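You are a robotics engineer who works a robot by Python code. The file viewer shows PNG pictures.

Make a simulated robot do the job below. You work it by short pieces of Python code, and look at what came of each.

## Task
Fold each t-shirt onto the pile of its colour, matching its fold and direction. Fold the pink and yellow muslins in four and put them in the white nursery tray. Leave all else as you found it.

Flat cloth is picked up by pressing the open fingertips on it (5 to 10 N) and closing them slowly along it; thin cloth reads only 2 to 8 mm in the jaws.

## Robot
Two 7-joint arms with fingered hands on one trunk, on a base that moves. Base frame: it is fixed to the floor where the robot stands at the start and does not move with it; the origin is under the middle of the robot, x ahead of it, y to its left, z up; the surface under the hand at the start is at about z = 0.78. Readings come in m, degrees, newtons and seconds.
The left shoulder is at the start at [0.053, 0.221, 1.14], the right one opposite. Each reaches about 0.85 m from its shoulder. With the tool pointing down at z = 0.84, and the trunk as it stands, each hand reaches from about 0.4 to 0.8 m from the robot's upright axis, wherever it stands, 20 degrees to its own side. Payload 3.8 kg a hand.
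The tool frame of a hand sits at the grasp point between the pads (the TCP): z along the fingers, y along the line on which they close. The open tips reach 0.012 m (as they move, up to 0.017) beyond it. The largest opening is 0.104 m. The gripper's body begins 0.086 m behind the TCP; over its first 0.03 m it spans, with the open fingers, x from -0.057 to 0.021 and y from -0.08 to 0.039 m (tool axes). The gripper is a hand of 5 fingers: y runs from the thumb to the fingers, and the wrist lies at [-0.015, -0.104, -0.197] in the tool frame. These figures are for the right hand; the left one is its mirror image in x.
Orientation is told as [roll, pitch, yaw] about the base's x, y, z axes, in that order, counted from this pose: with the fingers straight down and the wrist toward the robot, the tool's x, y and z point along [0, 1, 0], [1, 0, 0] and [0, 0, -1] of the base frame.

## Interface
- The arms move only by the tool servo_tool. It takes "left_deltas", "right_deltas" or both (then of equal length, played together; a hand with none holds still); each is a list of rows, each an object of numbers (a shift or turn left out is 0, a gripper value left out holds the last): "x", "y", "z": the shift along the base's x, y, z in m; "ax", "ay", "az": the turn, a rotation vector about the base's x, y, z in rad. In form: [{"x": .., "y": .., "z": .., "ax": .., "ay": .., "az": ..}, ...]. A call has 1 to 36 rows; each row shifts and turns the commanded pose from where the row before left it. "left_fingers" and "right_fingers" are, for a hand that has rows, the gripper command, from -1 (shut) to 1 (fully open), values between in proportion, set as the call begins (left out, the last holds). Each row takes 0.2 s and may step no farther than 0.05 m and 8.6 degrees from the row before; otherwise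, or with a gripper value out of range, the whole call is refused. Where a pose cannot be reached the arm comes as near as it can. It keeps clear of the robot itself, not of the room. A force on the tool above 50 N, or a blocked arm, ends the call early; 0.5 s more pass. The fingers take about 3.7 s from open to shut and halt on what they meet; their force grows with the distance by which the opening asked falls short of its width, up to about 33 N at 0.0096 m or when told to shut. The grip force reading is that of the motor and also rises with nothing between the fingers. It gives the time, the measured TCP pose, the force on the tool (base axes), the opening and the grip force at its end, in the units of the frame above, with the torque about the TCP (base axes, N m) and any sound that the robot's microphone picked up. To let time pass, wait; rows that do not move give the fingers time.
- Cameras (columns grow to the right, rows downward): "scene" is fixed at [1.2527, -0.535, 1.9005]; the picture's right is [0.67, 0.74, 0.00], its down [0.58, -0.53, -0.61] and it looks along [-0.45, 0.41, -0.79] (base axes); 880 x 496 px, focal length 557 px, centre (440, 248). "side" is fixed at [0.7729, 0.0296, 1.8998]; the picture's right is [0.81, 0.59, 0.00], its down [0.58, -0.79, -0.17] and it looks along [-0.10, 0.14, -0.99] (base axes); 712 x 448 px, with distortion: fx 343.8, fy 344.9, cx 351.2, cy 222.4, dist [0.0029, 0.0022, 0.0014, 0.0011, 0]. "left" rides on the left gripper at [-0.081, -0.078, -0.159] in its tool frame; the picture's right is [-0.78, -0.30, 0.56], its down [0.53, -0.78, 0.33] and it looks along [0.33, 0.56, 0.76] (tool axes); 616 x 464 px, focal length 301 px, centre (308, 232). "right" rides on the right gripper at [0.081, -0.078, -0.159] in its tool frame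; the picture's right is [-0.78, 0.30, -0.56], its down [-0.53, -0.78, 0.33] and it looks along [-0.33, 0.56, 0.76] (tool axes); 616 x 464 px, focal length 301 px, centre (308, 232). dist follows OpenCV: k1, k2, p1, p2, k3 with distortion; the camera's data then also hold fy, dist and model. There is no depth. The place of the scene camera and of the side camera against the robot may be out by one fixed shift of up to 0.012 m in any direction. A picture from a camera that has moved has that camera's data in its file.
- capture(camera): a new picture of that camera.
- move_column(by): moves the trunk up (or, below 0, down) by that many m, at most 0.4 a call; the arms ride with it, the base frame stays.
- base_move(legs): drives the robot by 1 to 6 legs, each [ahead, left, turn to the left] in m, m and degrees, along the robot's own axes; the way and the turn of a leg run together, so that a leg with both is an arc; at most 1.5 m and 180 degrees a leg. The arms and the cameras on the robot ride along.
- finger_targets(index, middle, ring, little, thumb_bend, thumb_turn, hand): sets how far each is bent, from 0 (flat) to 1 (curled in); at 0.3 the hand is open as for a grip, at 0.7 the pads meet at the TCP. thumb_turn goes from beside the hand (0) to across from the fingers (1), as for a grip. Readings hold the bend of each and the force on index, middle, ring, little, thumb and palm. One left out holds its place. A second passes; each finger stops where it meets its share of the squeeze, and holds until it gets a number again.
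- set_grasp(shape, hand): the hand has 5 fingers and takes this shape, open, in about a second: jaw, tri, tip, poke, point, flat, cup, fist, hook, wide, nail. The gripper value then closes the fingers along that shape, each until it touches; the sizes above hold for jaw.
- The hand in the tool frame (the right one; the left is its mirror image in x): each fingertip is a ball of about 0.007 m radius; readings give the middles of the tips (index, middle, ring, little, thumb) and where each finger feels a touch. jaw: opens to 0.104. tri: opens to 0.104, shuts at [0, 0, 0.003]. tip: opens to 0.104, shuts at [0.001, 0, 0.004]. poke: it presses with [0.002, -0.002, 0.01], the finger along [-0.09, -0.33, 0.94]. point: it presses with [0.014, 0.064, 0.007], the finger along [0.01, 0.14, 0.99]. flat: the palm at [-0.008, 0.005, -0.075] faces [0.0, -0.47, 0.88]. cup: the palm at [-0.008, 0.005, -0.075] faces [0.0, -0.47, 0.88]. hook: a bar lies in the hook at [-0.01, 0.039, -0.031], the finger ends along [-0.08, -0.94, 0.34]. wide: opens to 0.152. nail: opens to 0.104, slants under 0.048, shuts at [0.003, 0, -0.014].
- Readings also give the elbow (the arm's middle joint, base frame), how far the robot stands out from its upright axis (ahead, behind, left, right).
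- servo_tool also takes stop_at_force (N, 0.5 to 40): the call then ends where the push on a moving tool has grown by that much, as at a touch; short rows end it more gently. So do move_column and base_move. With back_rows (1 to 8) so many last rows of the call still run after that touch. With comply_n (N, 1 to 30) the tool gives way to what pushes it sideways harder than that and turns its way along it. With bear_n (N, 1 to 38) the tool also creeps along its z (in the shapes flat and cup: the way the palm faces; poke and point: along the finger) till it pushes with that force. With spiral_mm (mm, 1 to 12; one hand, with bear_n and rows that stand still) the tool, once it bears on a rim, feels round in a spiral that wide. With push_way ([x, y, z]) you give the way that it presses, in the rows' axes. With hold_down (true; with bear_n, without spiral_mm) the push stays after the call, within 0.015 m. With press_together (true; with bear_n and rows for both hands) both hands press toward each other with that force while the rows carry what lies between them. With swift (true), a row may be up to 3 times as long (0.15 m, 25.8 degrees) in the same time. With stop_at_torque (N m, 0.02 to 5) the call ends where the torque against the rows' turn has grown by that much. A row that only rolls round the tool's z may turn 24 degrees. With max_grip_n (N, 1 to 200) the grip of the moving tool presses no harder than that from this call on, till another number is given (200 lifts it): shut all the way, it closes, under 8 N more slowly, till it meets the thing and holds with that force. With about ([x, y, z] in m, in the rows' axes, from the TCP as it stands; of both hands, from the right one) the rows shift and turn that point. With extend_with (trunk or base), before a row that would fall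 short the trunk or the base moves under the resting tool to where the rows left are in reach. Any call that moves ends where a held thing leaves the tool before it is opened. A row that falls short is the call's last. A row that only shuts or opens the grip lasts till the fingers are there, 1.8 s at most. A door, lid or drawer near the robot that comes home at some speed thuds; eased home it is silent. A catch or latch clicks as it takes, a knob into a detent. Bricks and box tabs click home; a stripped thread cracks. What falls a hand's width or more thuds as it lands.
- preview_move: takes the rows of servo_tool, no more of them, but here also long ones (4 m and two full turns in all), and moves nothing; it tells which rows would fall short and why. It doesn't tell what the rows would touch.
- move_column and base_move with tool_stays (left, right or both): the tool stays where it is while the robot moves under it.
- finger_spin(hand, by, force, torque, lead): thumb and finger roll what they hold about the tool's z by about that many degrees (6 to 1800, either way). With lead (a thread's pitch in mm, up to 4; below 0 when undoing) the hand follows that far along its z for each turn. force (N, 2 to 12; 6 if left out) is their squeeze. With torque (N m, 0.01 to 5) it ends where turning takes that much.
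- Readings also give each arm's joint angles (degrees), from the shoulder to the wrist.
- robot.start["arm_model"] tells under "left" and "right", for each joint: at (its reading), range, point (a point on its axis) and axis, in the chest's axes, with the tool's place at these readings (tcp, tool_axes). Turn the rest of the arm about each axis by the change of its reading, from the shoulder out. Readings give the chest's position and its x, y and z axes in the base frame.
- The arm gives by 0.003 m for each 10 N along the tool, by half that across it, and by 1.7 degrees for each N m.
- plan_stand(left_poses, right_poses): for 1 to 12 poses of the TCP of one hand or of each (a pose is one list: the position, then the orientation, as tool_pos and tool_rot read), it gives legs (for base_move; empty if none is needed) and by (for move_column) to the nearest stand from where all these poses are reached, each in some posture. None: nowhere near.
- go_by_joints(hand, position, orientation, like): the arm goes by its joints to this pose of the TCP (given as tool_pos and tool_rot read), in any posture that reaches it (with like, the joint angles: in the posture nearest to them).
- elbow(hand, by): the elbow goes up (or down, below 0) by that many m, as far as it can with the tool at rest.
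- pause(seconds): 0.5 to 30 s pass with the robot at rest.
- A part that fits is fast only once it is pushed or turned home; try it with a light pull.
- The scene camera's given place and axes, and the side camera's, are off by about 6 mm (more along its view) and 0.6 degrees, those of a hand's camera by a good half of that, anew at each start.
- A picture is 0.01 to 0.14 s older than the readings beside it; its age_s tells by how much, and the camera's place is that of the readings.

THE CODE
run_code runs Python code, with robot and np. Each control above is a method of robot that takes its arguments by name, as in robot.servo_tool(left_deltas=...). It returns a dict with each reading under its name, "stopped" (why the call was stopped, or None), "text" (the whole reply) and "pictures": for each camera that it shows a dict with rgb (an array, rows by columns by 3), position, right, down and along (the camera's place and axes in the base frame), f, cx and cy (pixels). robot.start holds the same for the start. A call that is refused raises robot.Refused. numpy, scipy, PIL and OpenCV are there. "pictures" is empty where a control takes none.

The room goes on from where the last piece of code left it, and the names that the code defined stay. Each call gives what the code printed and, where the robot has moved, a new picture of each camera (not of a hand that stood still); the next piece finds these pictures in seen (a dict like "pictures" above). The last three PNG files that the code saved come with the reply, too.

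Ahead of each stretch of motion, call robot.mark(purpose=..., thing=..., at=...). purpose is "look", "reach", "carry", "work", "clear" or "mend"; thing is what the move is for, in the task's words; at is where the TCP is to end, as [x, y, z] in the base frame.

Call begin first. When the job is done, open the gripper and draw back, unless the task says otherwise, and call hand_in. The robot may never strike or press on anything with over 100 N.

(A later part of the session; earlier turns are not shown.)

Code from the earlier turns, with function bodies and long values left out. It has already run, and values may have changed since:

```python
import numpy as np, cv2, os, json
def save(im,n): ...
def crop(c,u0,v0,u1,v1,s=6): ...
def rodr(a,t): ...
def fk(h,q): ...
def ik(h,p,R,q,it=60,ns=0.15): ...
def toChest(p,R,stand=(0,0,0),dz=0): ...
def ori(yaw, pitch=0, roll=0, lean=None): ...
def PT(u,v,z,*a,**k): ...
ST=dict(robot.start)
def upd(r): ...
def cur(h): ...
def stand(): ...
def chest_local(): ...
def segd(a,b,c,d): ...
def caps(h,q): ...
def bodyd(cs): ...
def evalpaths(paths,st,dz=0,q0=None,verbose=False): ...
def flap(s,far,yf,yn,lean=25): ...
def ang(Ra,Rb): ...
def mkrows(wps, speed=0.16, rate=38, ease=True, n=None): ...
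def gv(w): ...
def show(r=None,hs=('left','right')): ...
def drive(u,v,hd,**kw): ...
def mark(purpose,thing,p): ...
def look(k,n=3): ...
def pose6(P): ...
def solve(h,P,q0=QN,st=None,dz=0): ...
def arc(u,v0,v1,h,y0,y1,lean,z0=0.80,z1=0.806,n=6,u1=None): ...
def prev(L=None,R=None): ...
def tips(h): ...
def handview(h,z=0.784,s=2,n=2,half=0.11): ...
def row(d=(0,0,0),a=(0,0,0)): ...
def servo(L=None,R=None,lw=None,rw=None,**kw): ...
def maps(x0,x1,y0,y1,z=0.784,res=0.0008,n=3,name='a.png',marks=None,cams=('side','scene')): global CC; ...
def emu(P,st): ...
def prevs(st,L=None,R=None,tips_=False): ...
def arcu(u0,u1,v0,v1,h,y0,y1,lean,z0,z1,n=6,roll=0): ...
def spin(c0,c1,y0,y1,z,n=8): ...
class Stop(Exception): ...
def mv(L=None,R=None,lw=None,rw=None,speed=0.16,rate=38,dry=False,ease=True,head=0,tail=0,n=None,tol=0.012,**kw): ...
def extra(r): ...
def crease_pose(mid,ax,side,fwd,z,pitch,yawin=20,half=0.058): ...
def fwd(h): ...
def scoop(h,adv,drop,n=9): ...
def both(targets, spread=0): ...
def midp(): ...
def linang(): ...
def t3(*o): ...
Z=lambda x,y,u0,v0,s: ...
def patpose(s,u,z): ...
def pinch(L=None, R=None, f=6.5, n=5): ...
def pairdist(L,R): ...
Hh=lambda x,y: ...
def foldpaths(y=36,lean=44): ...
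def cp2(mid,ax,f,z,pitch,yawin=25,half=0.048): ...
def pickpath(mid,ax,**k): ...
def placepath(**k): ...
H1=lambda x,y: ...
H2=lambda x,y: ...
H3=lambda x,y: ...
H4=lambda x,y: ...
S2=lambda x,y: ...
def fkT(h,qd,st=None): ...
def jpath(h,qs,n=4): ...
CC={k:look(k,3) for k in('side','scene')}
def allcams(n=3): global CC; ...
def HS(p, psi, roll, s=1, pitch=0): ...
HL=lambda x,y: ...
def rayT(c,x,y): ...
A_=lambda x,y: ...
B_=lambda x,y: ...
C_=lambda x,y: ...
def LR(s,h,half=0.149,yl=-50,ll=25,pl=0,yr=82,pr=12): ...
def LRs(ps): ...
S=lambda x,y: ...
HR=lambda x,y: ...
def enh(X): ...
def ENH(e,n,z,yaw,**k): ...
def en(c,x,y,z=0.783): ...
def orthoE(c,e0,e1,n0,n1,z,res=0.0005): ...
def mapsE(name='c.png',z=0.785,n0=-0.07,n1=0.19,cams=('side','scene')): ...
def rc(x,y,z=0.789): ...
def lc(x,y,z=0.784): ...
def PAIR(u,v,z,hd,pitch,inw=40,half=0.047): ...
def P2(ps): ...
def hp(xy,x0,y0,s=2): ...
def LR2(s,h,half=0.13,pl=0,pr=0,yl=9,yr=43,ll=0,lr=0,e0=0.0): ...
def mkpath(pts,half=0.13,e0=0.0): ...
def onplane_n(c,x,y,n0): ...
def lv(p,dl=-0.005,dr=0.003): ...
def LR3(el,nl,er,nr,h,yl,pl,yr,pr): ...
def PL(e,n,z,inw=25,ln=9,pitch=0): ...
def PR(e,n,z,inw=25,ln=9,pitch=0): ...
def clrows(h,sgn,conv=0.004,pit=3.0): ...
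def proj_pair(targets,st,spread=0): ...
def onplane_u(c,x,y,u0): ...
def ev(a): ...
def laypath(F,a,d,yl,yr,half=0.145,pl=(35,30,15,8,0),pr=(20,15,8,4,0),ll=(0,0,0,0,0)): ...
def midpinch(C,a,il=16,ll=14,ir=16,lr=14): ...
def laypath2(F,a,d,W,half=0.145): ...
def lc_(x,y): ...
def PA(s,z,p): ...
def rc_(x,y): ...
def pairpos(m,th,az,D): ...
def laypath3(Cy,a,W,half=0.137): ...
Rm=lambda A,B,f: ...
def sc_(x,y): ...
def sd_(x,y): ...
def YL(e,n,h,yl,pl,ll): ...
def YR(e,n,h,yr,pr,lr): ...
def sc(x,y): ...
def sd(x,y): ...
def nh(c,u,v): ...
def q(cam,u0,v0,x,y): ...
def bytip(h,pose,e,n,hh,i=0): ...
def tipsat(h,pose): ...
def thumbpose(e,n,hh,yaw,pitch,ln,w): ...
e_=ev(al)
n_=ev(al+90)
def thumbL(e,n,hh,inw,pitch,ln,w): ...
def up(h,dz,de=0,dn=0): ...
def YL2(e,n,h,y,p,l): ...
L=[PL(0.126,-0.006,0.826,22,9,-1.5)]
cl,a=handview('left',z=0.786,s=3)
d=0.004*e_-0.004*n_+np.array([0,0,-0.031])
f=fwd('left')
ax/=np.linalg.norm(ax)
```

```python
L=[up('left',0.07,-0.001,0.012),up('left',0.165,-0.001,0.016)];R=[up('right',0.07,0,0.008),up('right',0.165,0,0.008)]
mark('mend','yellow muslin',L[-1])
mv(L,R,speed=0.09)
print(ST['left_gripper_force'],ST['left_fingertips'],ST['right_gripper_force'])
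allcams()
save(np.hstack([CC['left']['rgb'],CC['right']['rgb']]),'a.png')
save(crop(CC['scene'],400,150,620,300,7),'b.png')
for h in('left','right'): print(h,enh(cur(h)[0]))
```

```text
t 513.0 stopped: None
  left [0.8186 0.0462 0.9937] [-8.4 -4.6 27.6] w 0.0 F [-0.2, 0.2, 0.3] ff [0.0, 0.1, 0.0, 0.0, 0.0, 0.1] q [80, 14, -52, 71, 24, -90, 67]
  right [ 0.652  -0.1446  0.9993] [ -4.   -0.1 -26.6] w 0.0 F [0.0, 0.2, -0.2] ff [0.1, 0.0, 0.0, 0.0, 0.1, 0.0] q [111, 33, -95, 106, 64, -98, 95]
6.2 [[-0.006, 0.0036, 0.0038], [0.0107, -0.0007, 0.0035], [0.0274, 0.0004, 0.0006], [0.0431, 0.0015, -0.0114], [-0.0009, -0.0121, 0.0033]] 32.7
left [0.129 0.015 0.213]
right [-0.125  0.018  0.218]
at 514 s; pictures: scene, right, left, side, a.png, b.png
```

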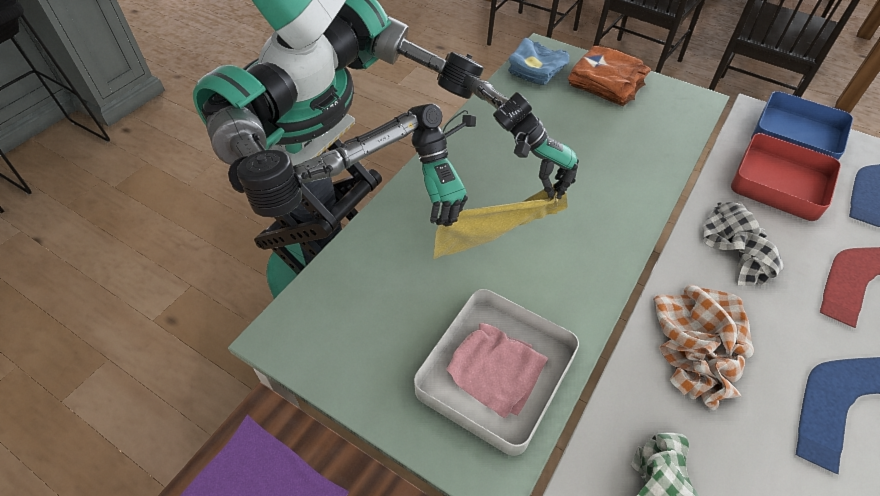

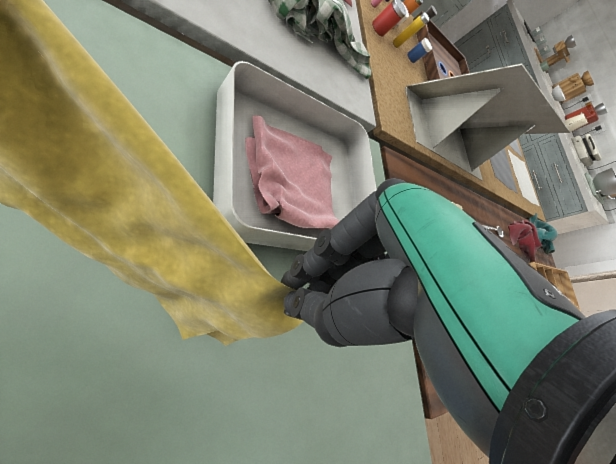

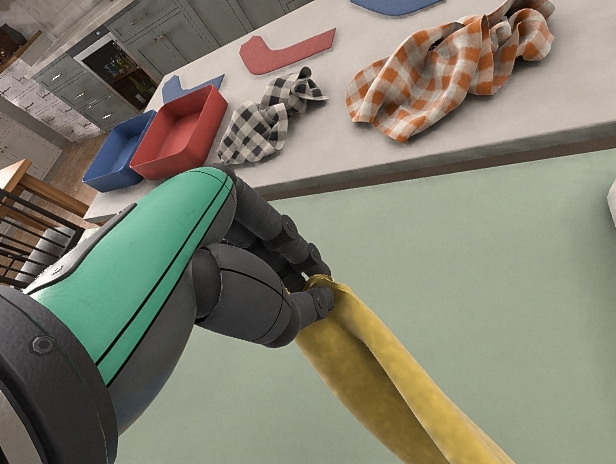

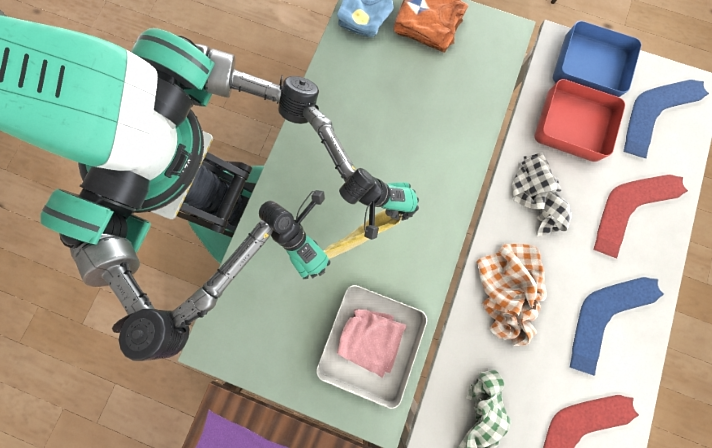

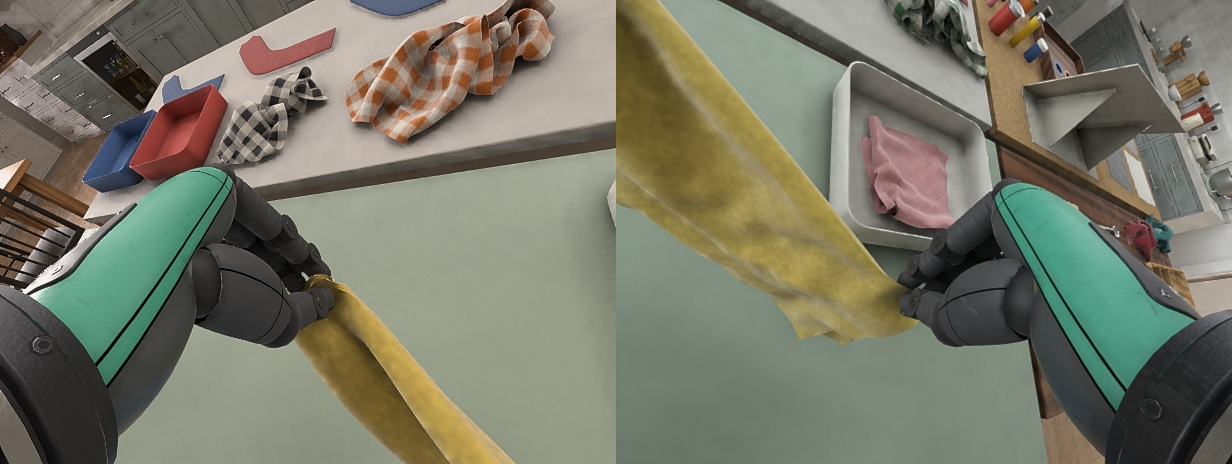

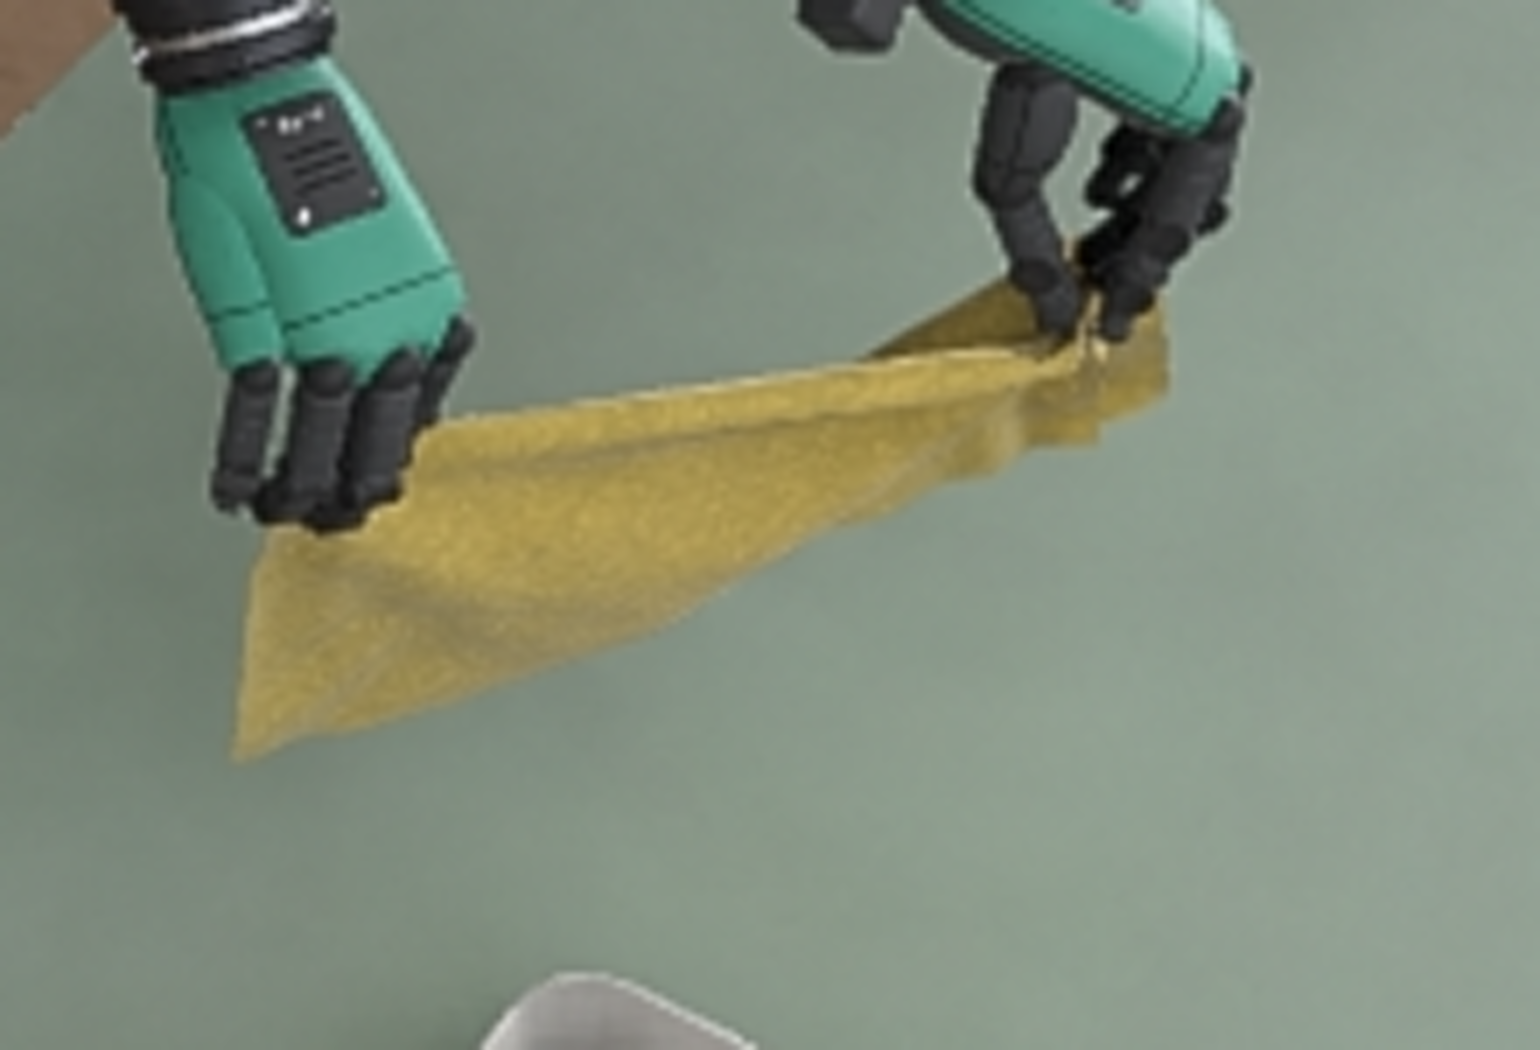

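```python
save(crop(CC['right'],0,0,340,370,3.5),'a.png')
save(np.hstack([crop(CC['side'],300,175,430,285,8),crop(CC['scene'],500,170,590,250,11)]),'b.png')
X=t3((CC['scene'],400+238/7,150+762/7),(CC['right'],226,345));print('near corner (lower layer)',enh(X))
X=t3((CC['scene'],400+238/7,150+762/7),(CC['right'],183,339));print('alt',enh(X))
```

```text
[ 0.62  -0.165  0.839] [[-0.3, -0.1], [-0.2, -0.6]]
near corner (lower layer) [-0.161  0.029  0.058]
[ 0.618 -0.138  0.804] [[4.8, 0.8], [4.6, 10.6]]
alt [-0.142  0.049  0.023]
at 514 s; pictures: a.png
```

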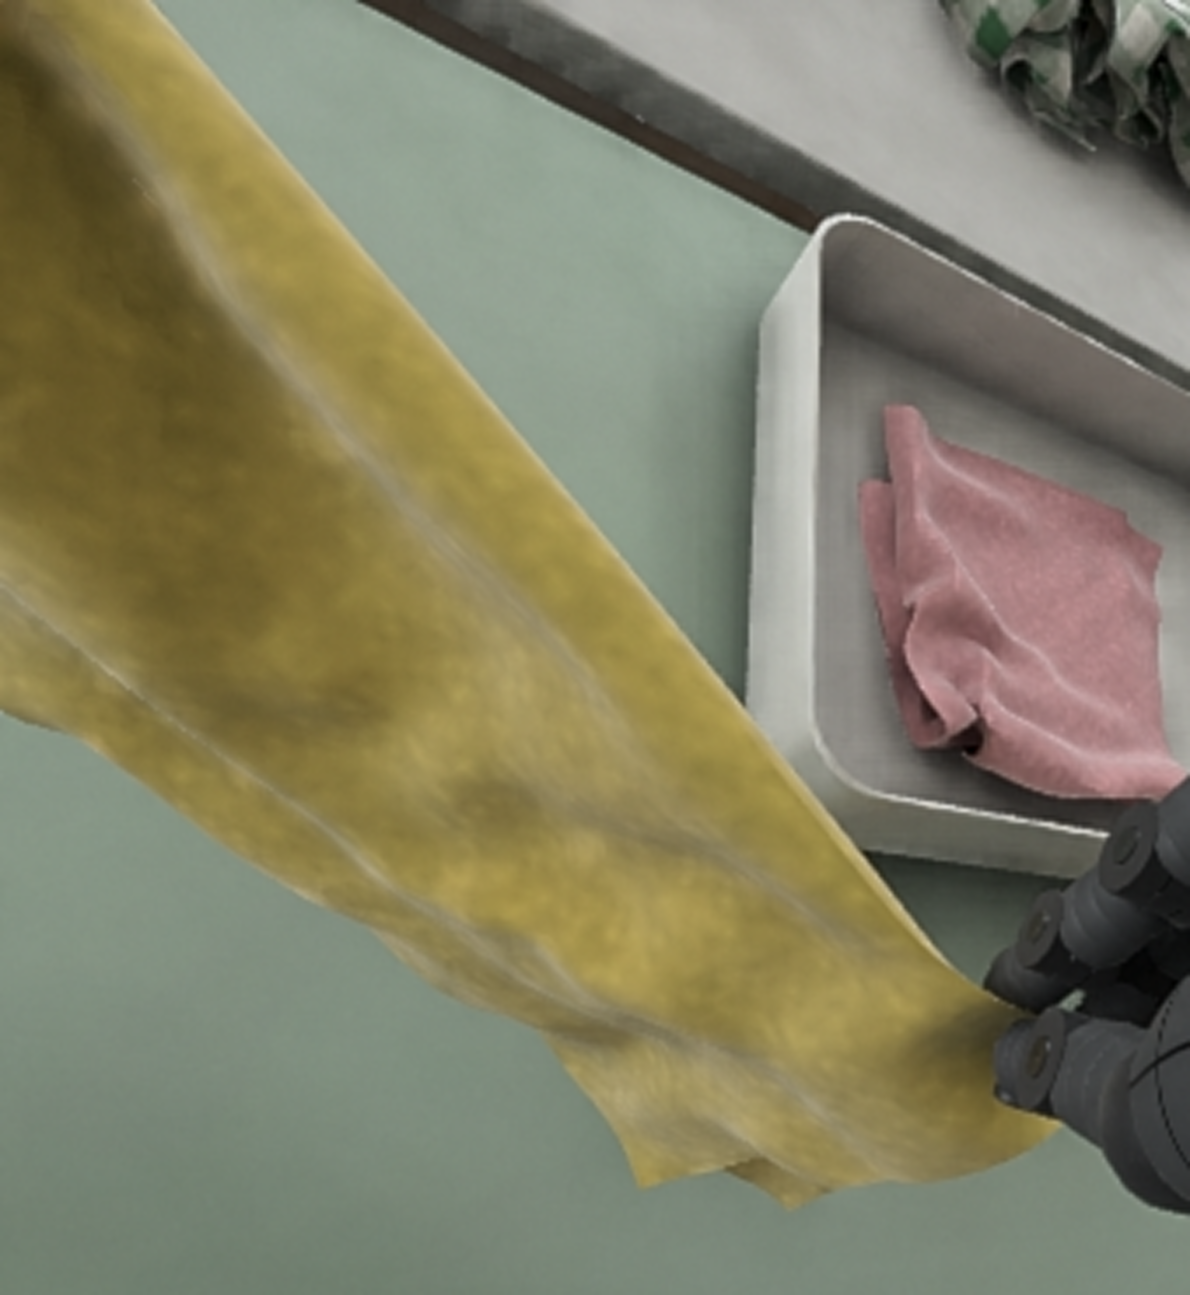

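```python
save(np.hstack([crop(CC['side'],300,175,430,285,8)[:880],crop(CC['scene'],500,170,590,250,11)]),'b.png')
for uv in[(566.9,206.4),(557,213),(553,184.5),(565.5,193),(541,218)]:
    p,d=nh(CC['scene'],*uv);print(uv,[(p+d*(e-p[0])/d[0]).round(3).tolist() for e in(0.14,0.155,0.17)])
```

```text
(566.9, 206.4) [[0.14, -0.019, 0.195], [0.155, 0.002, 0.169], [0.17, 0.023, 0.142]]
(557, 213) [[0.14, 0.012, 0.14], [0.155, 0.034, 0.112], [0.17, 0.056, 0.084]]
(553, 184.5) [[0.14, 0.055, 0.194], [0.155, 0.078, 0.167], [0.17, 0.101, 0.141]]
(565.5, 193) [[0.14, -0.001, 0.221], [0.155, 0.02, 0.195], [0.17, 0.041, 0.17]]
(541, 218) [[0.14, 0.076, 0.054], [0.155, 0.099, 0.024], [0.17, 0.122, -0.007]]
at 514 s; pictures: none, as the robot has not moved
```

```python
L=[PL(0.129,0.09,0.781+0.214,22,22,1.5),PL(0.129,0.155,0.781+0.208,22,32,1.5)]
R=[YR(-0.125,0.095,0.213,-17,2,-5),YR(-0.125,0.165,0.206,-8,3,-6)]
mark('mend','yellow muslin',L[-1])
mv(L,R,speed=0.11,rate=25)
print(ST['left_gripper_force'],ST['left_fingertips'],ST['right_gripper_force'])
allcams()
save(np.hstack([crop(CC['side'],270,140,420,270,6)[:770],crop(CC['scene'],410,120,590,260,5.5)]),'b.png')
for h in('left','right'): print(h,enh(cur(h)[0]))
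```

```text
t 515.8 stopped: None
  left [0.7107 0.1366 0.9888] [-30.3 -12.9  31.5] w 0.0 F [-1.0, -1.0, -0.1] ff [0.1, 0.1, 0.0, 0.1, 0.1, 0.0] q [50, 49, -38, 120, 23, -77, 87]
  right [ 0.5403 -0.0495  0.9922] [-5.8 -2.7 -8.1] w 0.0 F [1.6, 1.8, 0.0] ff [0.0, 0.0, 0.0, 0.0, 0.0, 0.0] q [112, 24, -93, 123, 65, -102, 102]
9.7 [[-0.0062, 0.0025, 0.0046], [0.0121, -0.0011, 0.0047], [0.0262, -0.0008, -0.001], [0.0431, 0.0015, -0.0114], [-0.0024, -0.0124, 0.0031]] 32.7
left [0.128 0.156 0.208]
right [-0.125  0.165  0.211]
at 517 s; pictures: scene, right, left, side, b.png
```

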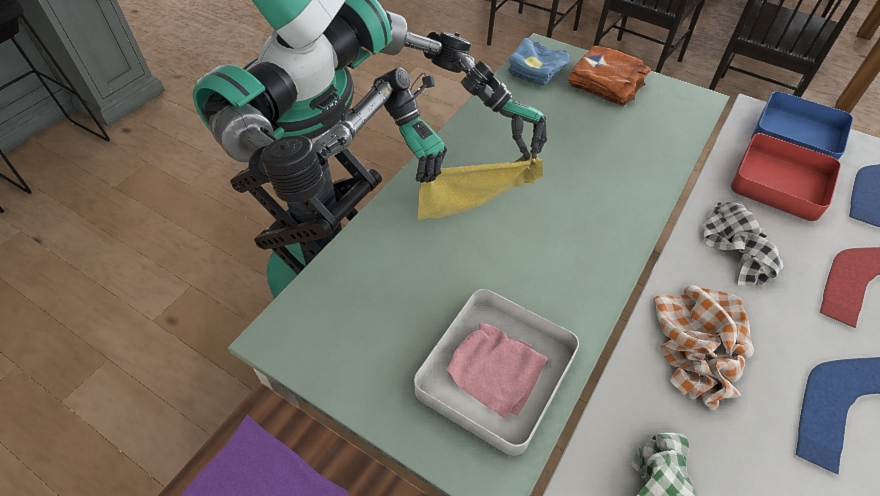

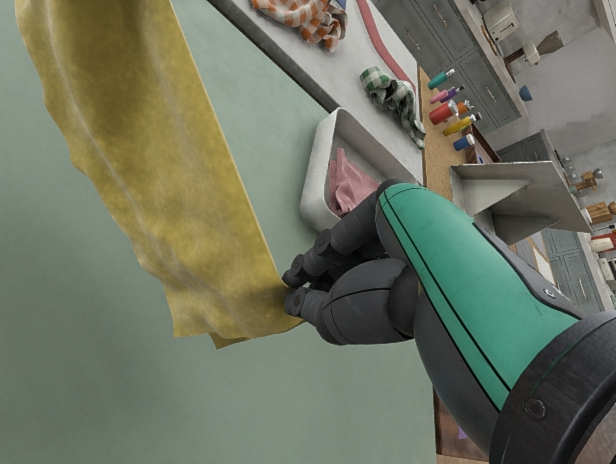

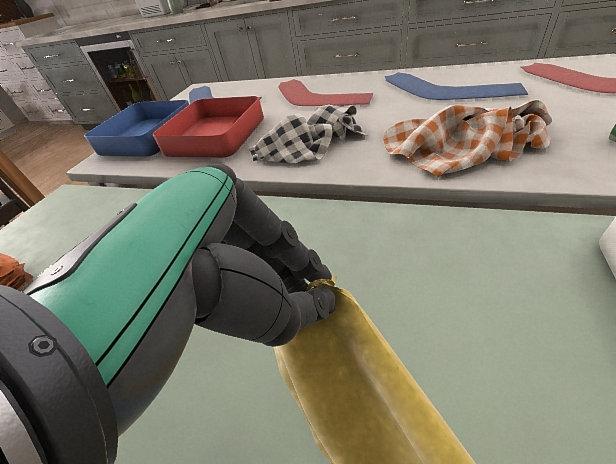

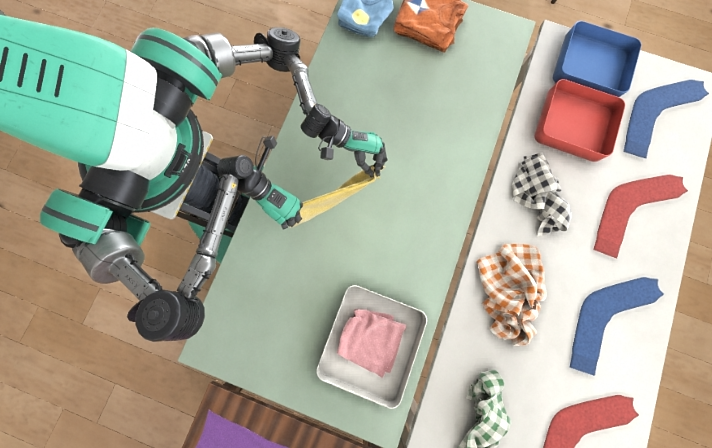

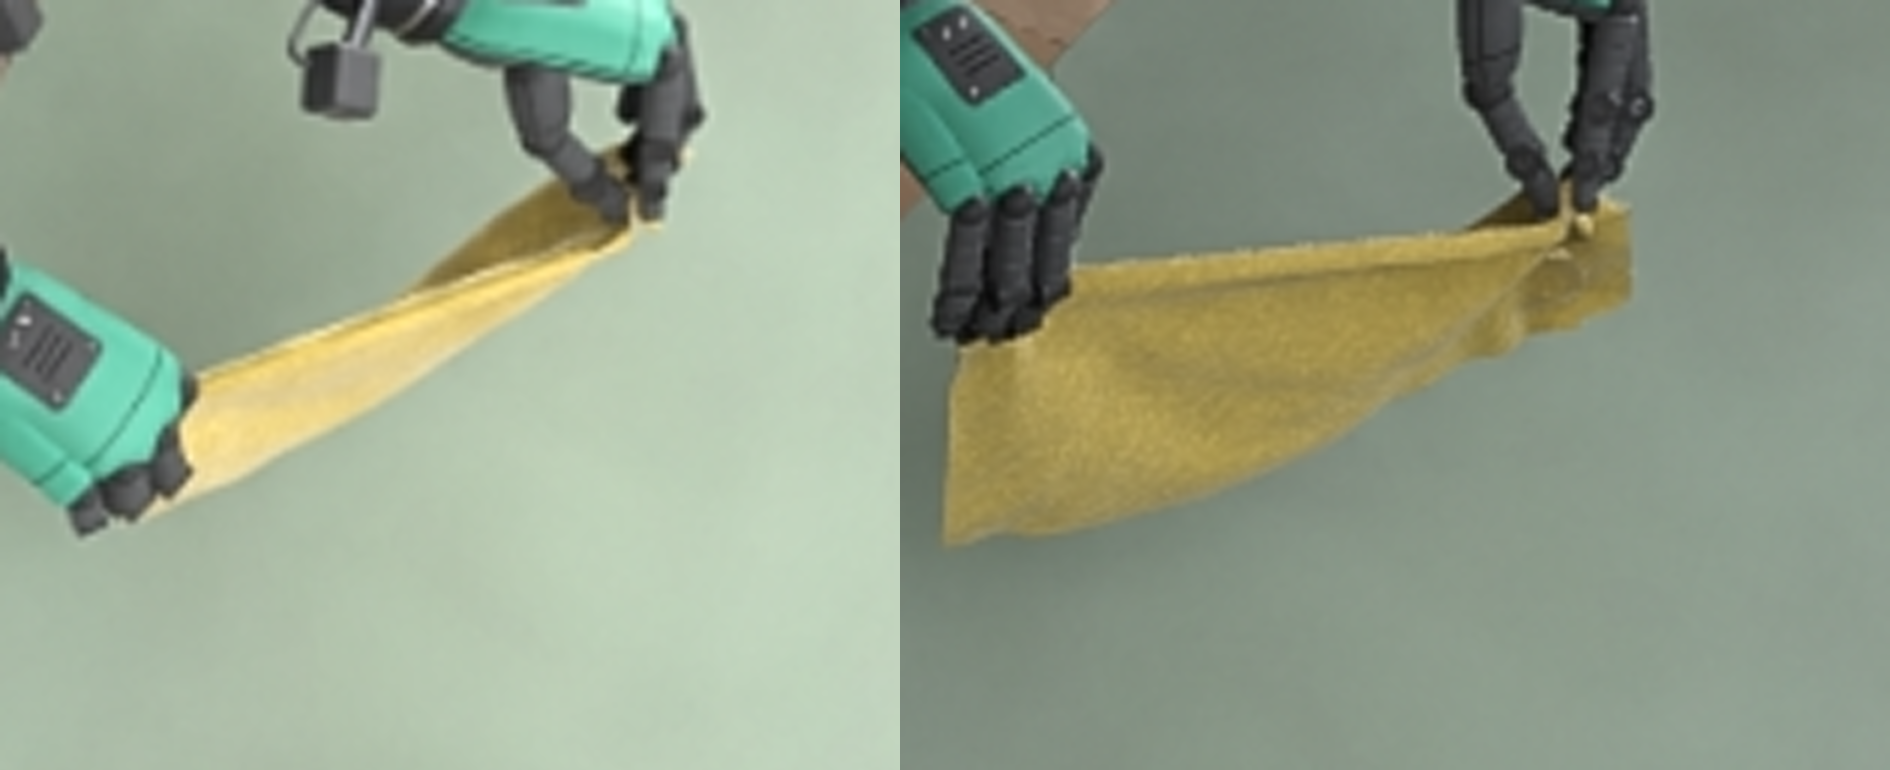

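```python
save(crop(CC['right'],0,0,340,370,3),'b.png')
L=[PL(0.127,0.146,0.781+0.178,22,27,1.5),PL(0.127,0.118,0.781+0.152,22,22,1.5),PL(0.127,0.075,0.781+0.108,22,16,1.5)]
R=[YR(-0.125,0.156,0.178,-9,3,-6),YR(-0.125,0.128,0.153,-13,4,-5),YR(-0.125,0.085,0.109,-19,6,-4)]
mark('mend','yellow muslin',L[-1])
mv(L,R,speed=0.09,rate=25)
print(ST['left_gripper_force'],ST['right_gripper_force'])
allcams()
save(np.hstack([orthoE(CC[k],-0.2,0.2,0.0,0.26,0.786,0.0005) for k in('right','scene','side')]),'c.png')
```

```text
t 519.8 stopped: None
  left [0.7733 0.0842 0.8887] [-15.2  -7.6  29. ] w 0.0 F [-0.4, 0.1, 0.6] ff [0.0, 0.1, 0.1, 0.0, 0.0, 0.0] q [60, 29, -52, 93, 17, -80, 79]
  right [ 0.6005 -0.1024  0.8953] [ -4.4  -6.2 -18.4] w 0.0 F [0.5, 0.5, 0.2] ff [0.0, 0.1, 0.1, 0.0, 0.1, 0.0] q [104, 29, -105, 118, 48, -95, 109]
6.4 33.1
at 520 s; pictures: scene, right, left, side, b.png, c.png
```

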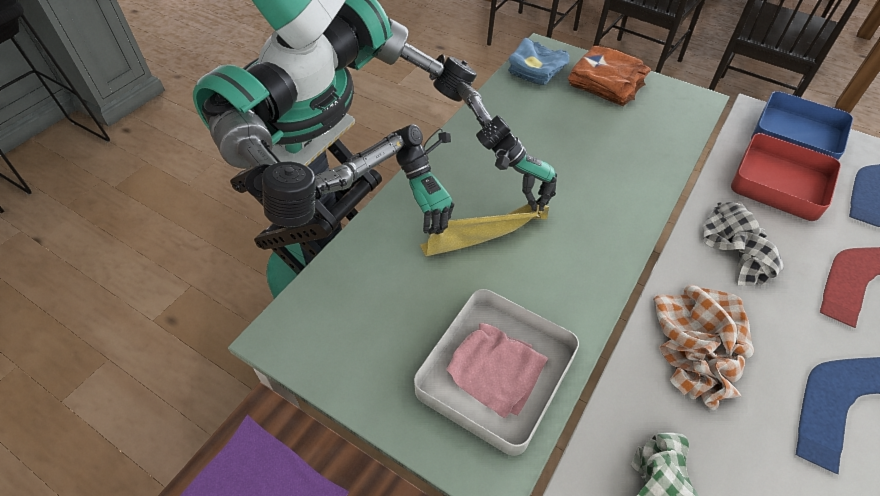

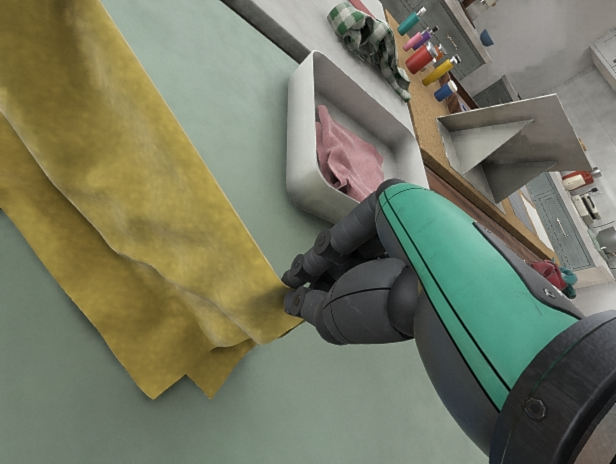

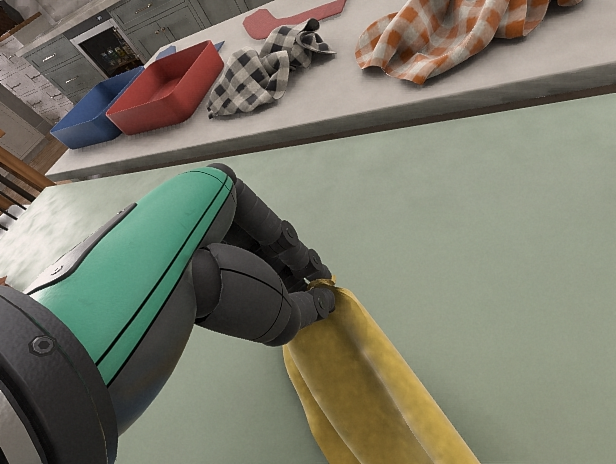

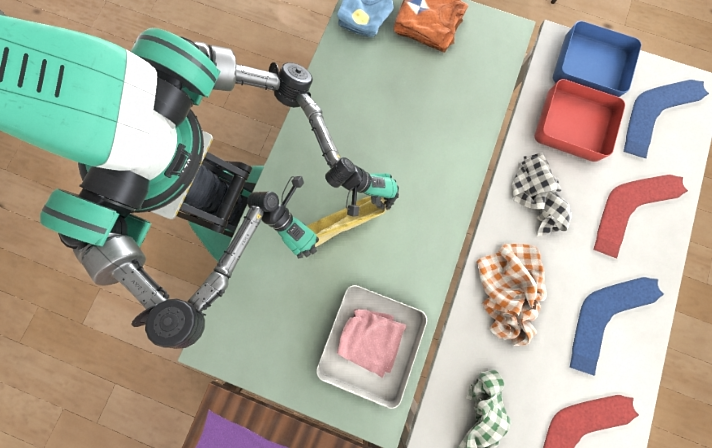

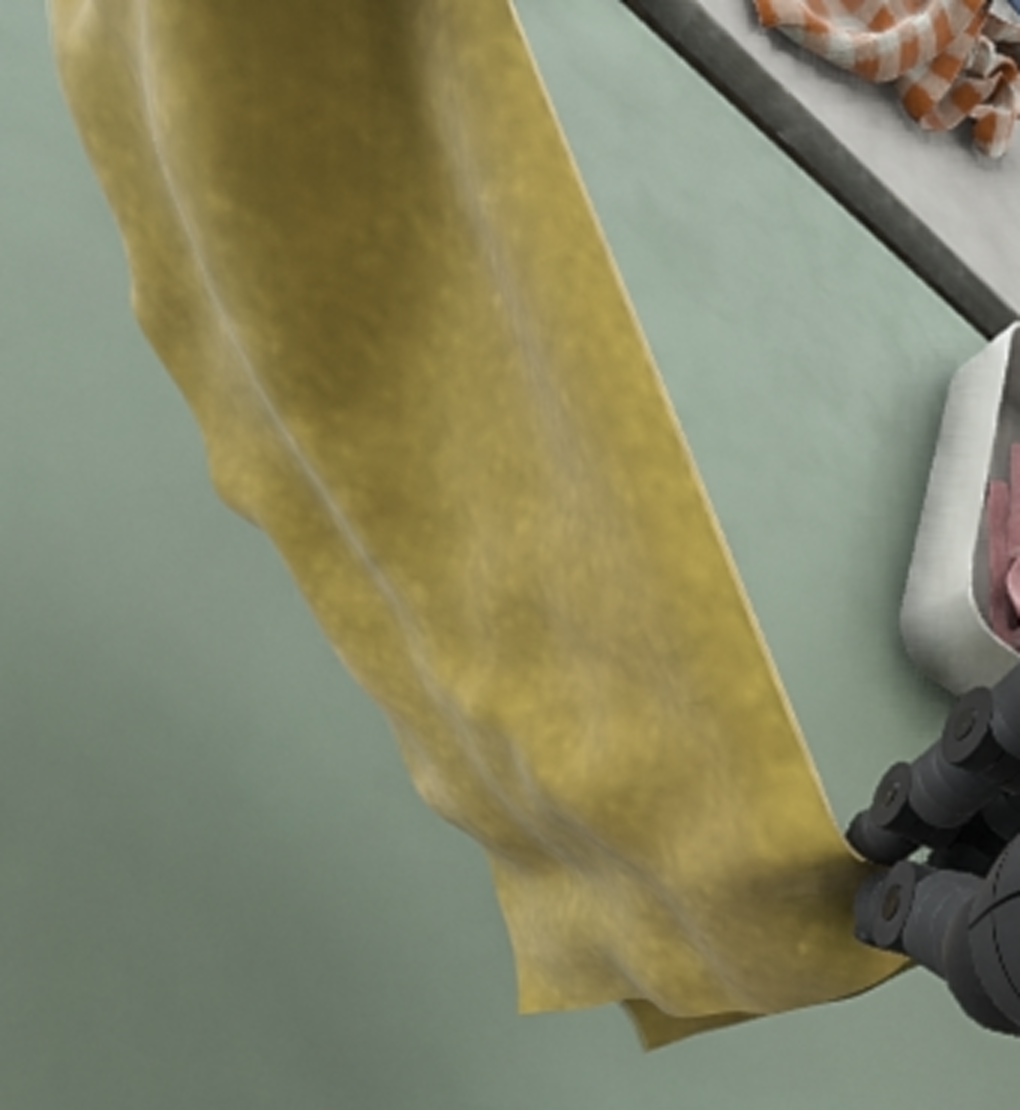

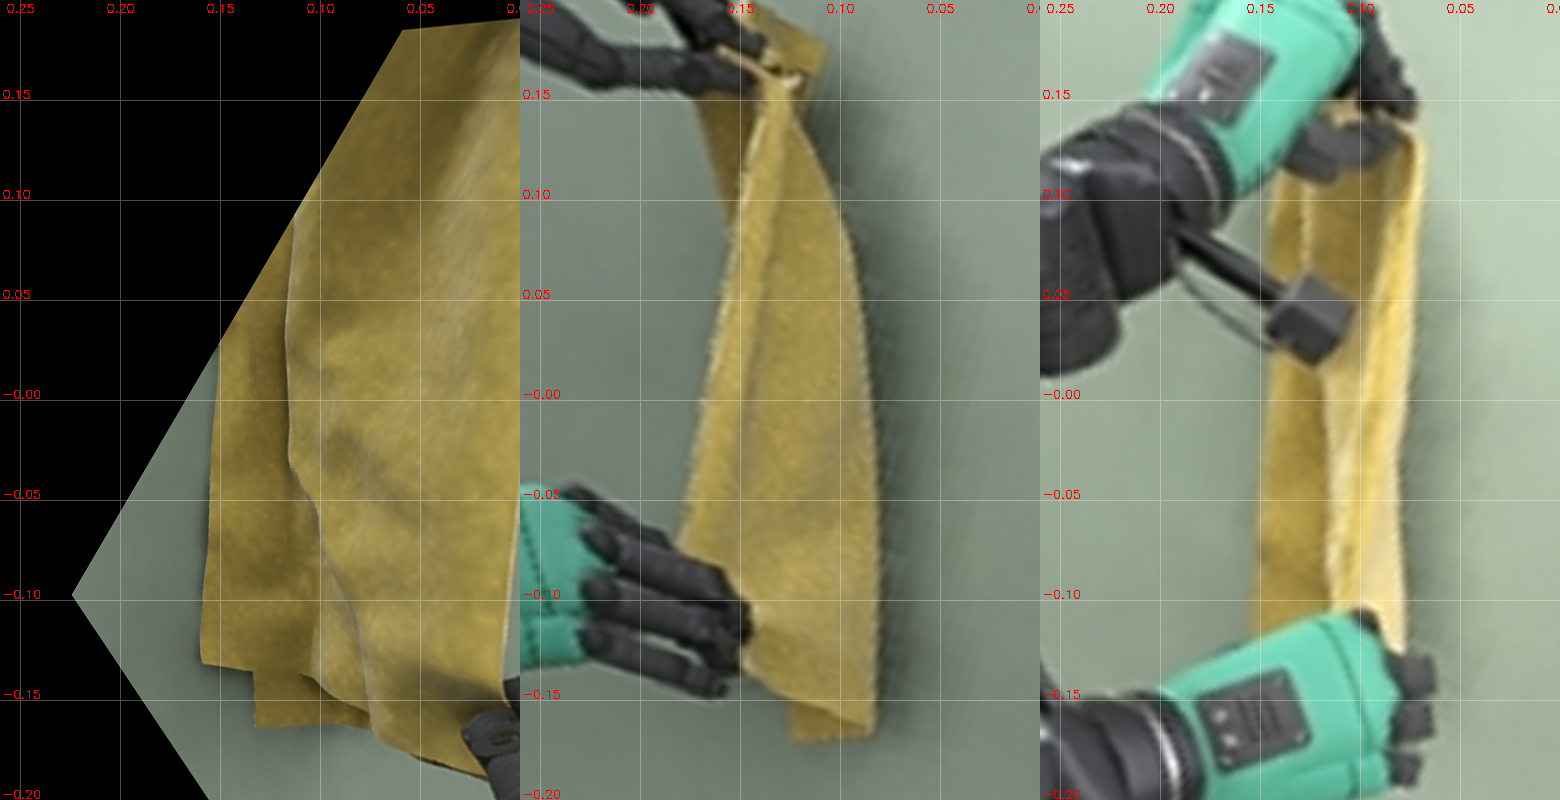

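```python
L=[PL(0.128,0.035,0.781+0.064,22,11,1.5),PL(0.128,-0.002,0.781+0.032,22,9,0),PL(0.128,-0.018,0.781+0.022,22,8,-1)]
R=[YR(-0.125,0.045,0.065,-24,3,-4),YR(-0.125,0.006,0.033,-27,0,-4),YR(-0.125,-0.010,0.022,-27,-2,-4)]
mark('mend','yellow muslin',L[-1])
mv(L,R,speed=0.08,rate=25)
print(ST['left_gripper_force'],ST['right_gripper_force'])
allcams()
save(np.hstack([orthoE(CC[k],-0.2,0.2,-0.05,0.19,0.786,0.0005) for k in('right','scene','side','left')]),'c.png')
```

```text
t 522.7 stopped: None
  left [0.8428 0.0242 0.8029] [-7.1 -1.6 27.8] w 0.0 F [0.2, 0.4, 0.8] ff [0.0, 0.0, 0.0, 0.0, 0.1, 0.0] q [70, 3, -57, 45, 16, -67, 70]
  right [ 0.6735 -0.1632  0.8071] [ -3.6   1.9 -27.2] w 0.0 F [0.1, 0.1, 0.1] ff [0.0, 0.1, 0.0, 0.0, 0.0, 0.1] q [96, 31, -109, 97, 50, -79, 103]
6.9 33.2
at 523 s; pictures: scene, right, left, side, c.png
```

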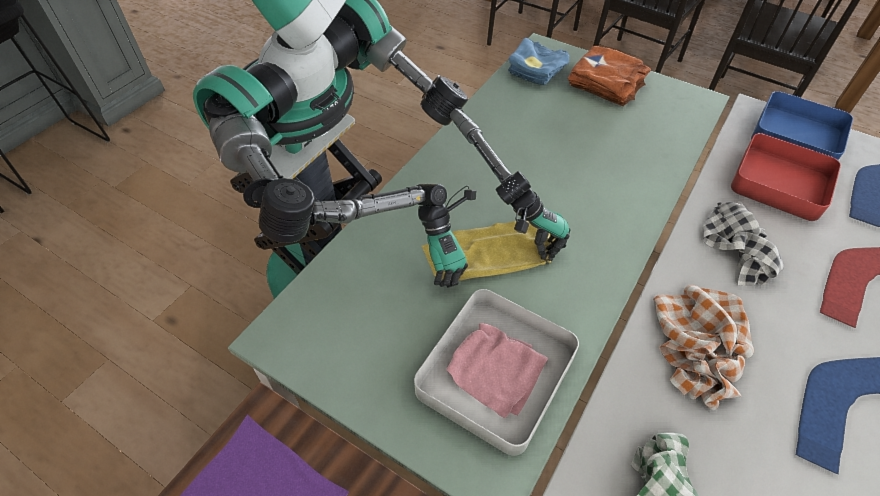

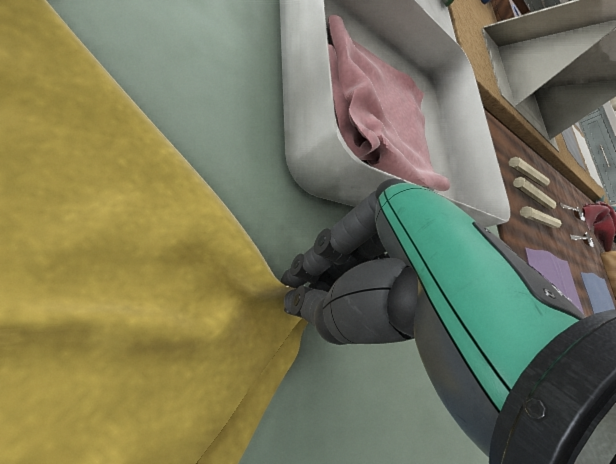

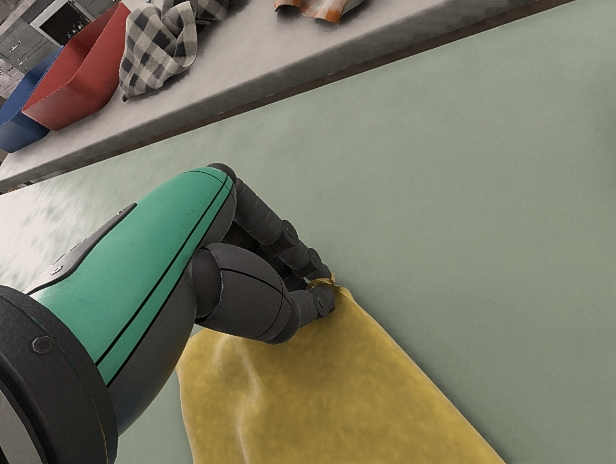

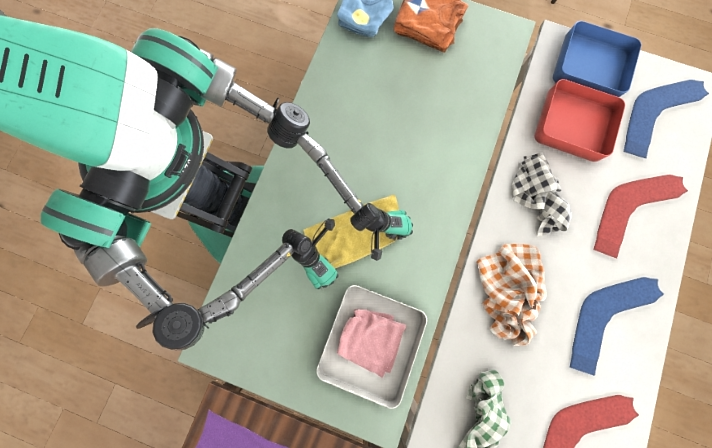

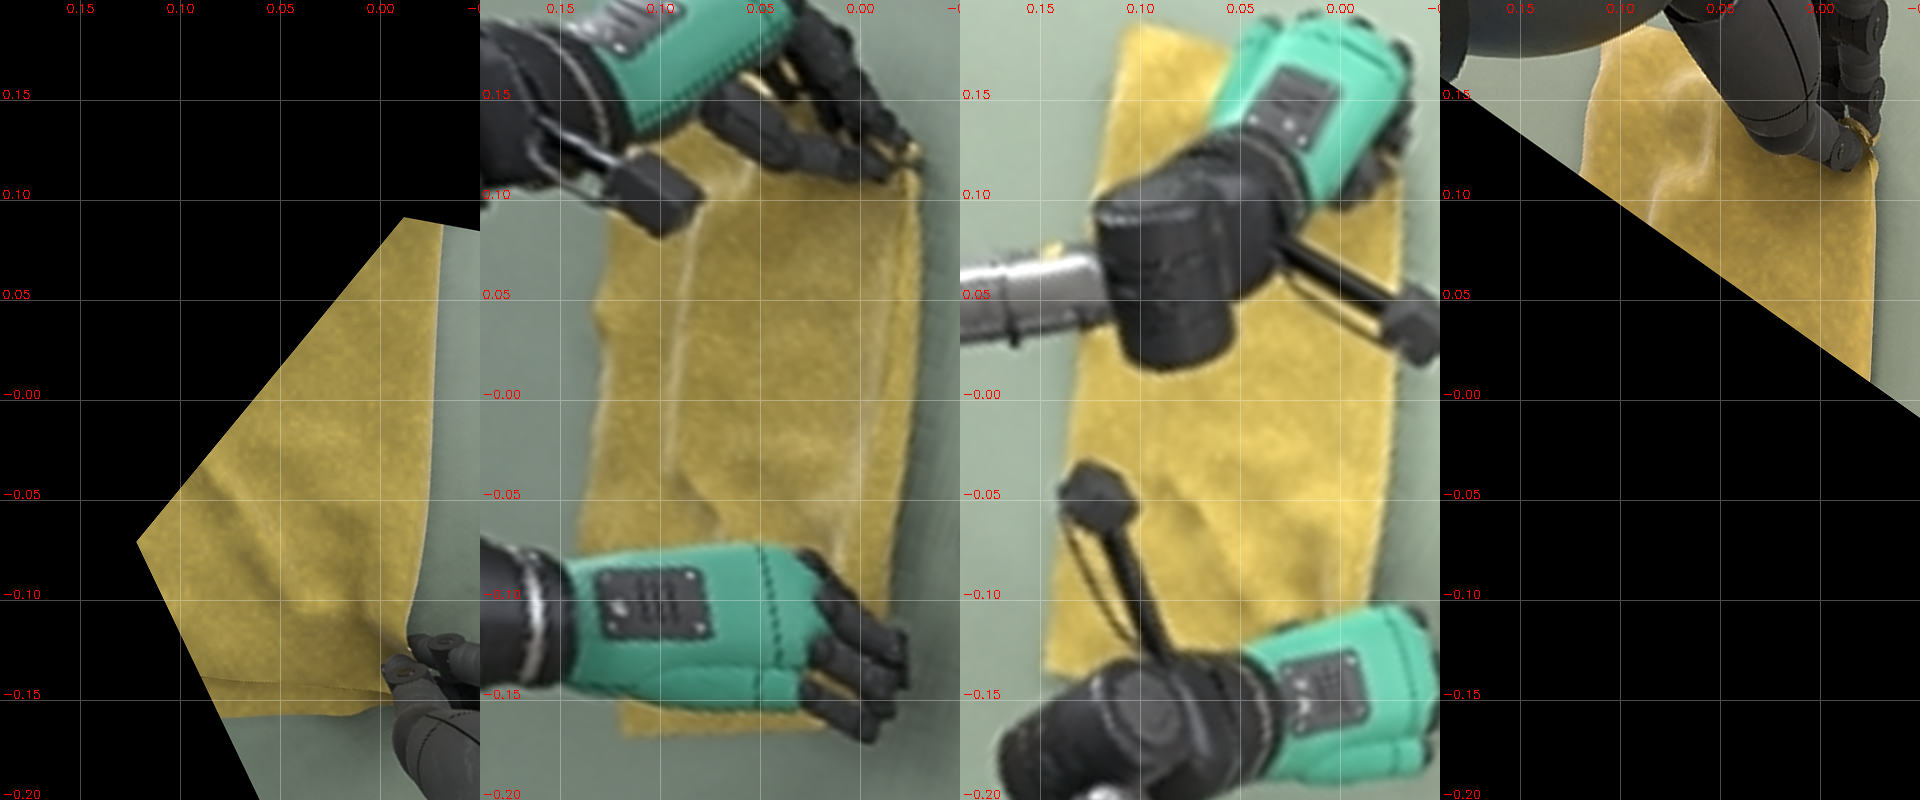

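```python
mark('clear','yellow muslin',cur('left')[0]+0.018*e_)
dl=row(0.0036*e_-0.0008*n_);dr=row(-0.002*n_-0.0005*e_)
print(robot.preview_move(left_deltas=[dl]*5,right_deltas=[dr]*5)['text'][:60])
servo([dl]*5+[row()],[dr]*5+[row()],lw=0.034,rw=0.032)
allcams()
save(np.hstack([crop(CC['left'],150,150,566,464,2),crop(CC['right'],50,150,466,464,2)]),'a.png')
save(crop(CC['scene'],400,190,600,310,7),'b.png')
```

```text
every row is in reach
left fingertips at the last pose, as n
t 524.4 stopped: None
  left [0.8577 0.0351 0.8031] [-7.2 -1.6 27.8] w 0.0311 F [0.3, 0.4, 1.0] ff [0.0, 0.0, 0.1, 0.0, 0.1, 0.0] q [73, 1, -56, 37, 17, -62, 68]
  right [ 0.6797 -0.1717  0.8071] [ -3.5   1.9 -27.2] w 0.0325 F [0.2, 0.0, 0.0] ff [0.0, 0.1, 0.0, 0.0, 0.0, 0.1] q [96, 32, -109, 96, 50, -78, 101]
at 524 s; pictures: scene, right, left, side, a.png, b.png
```

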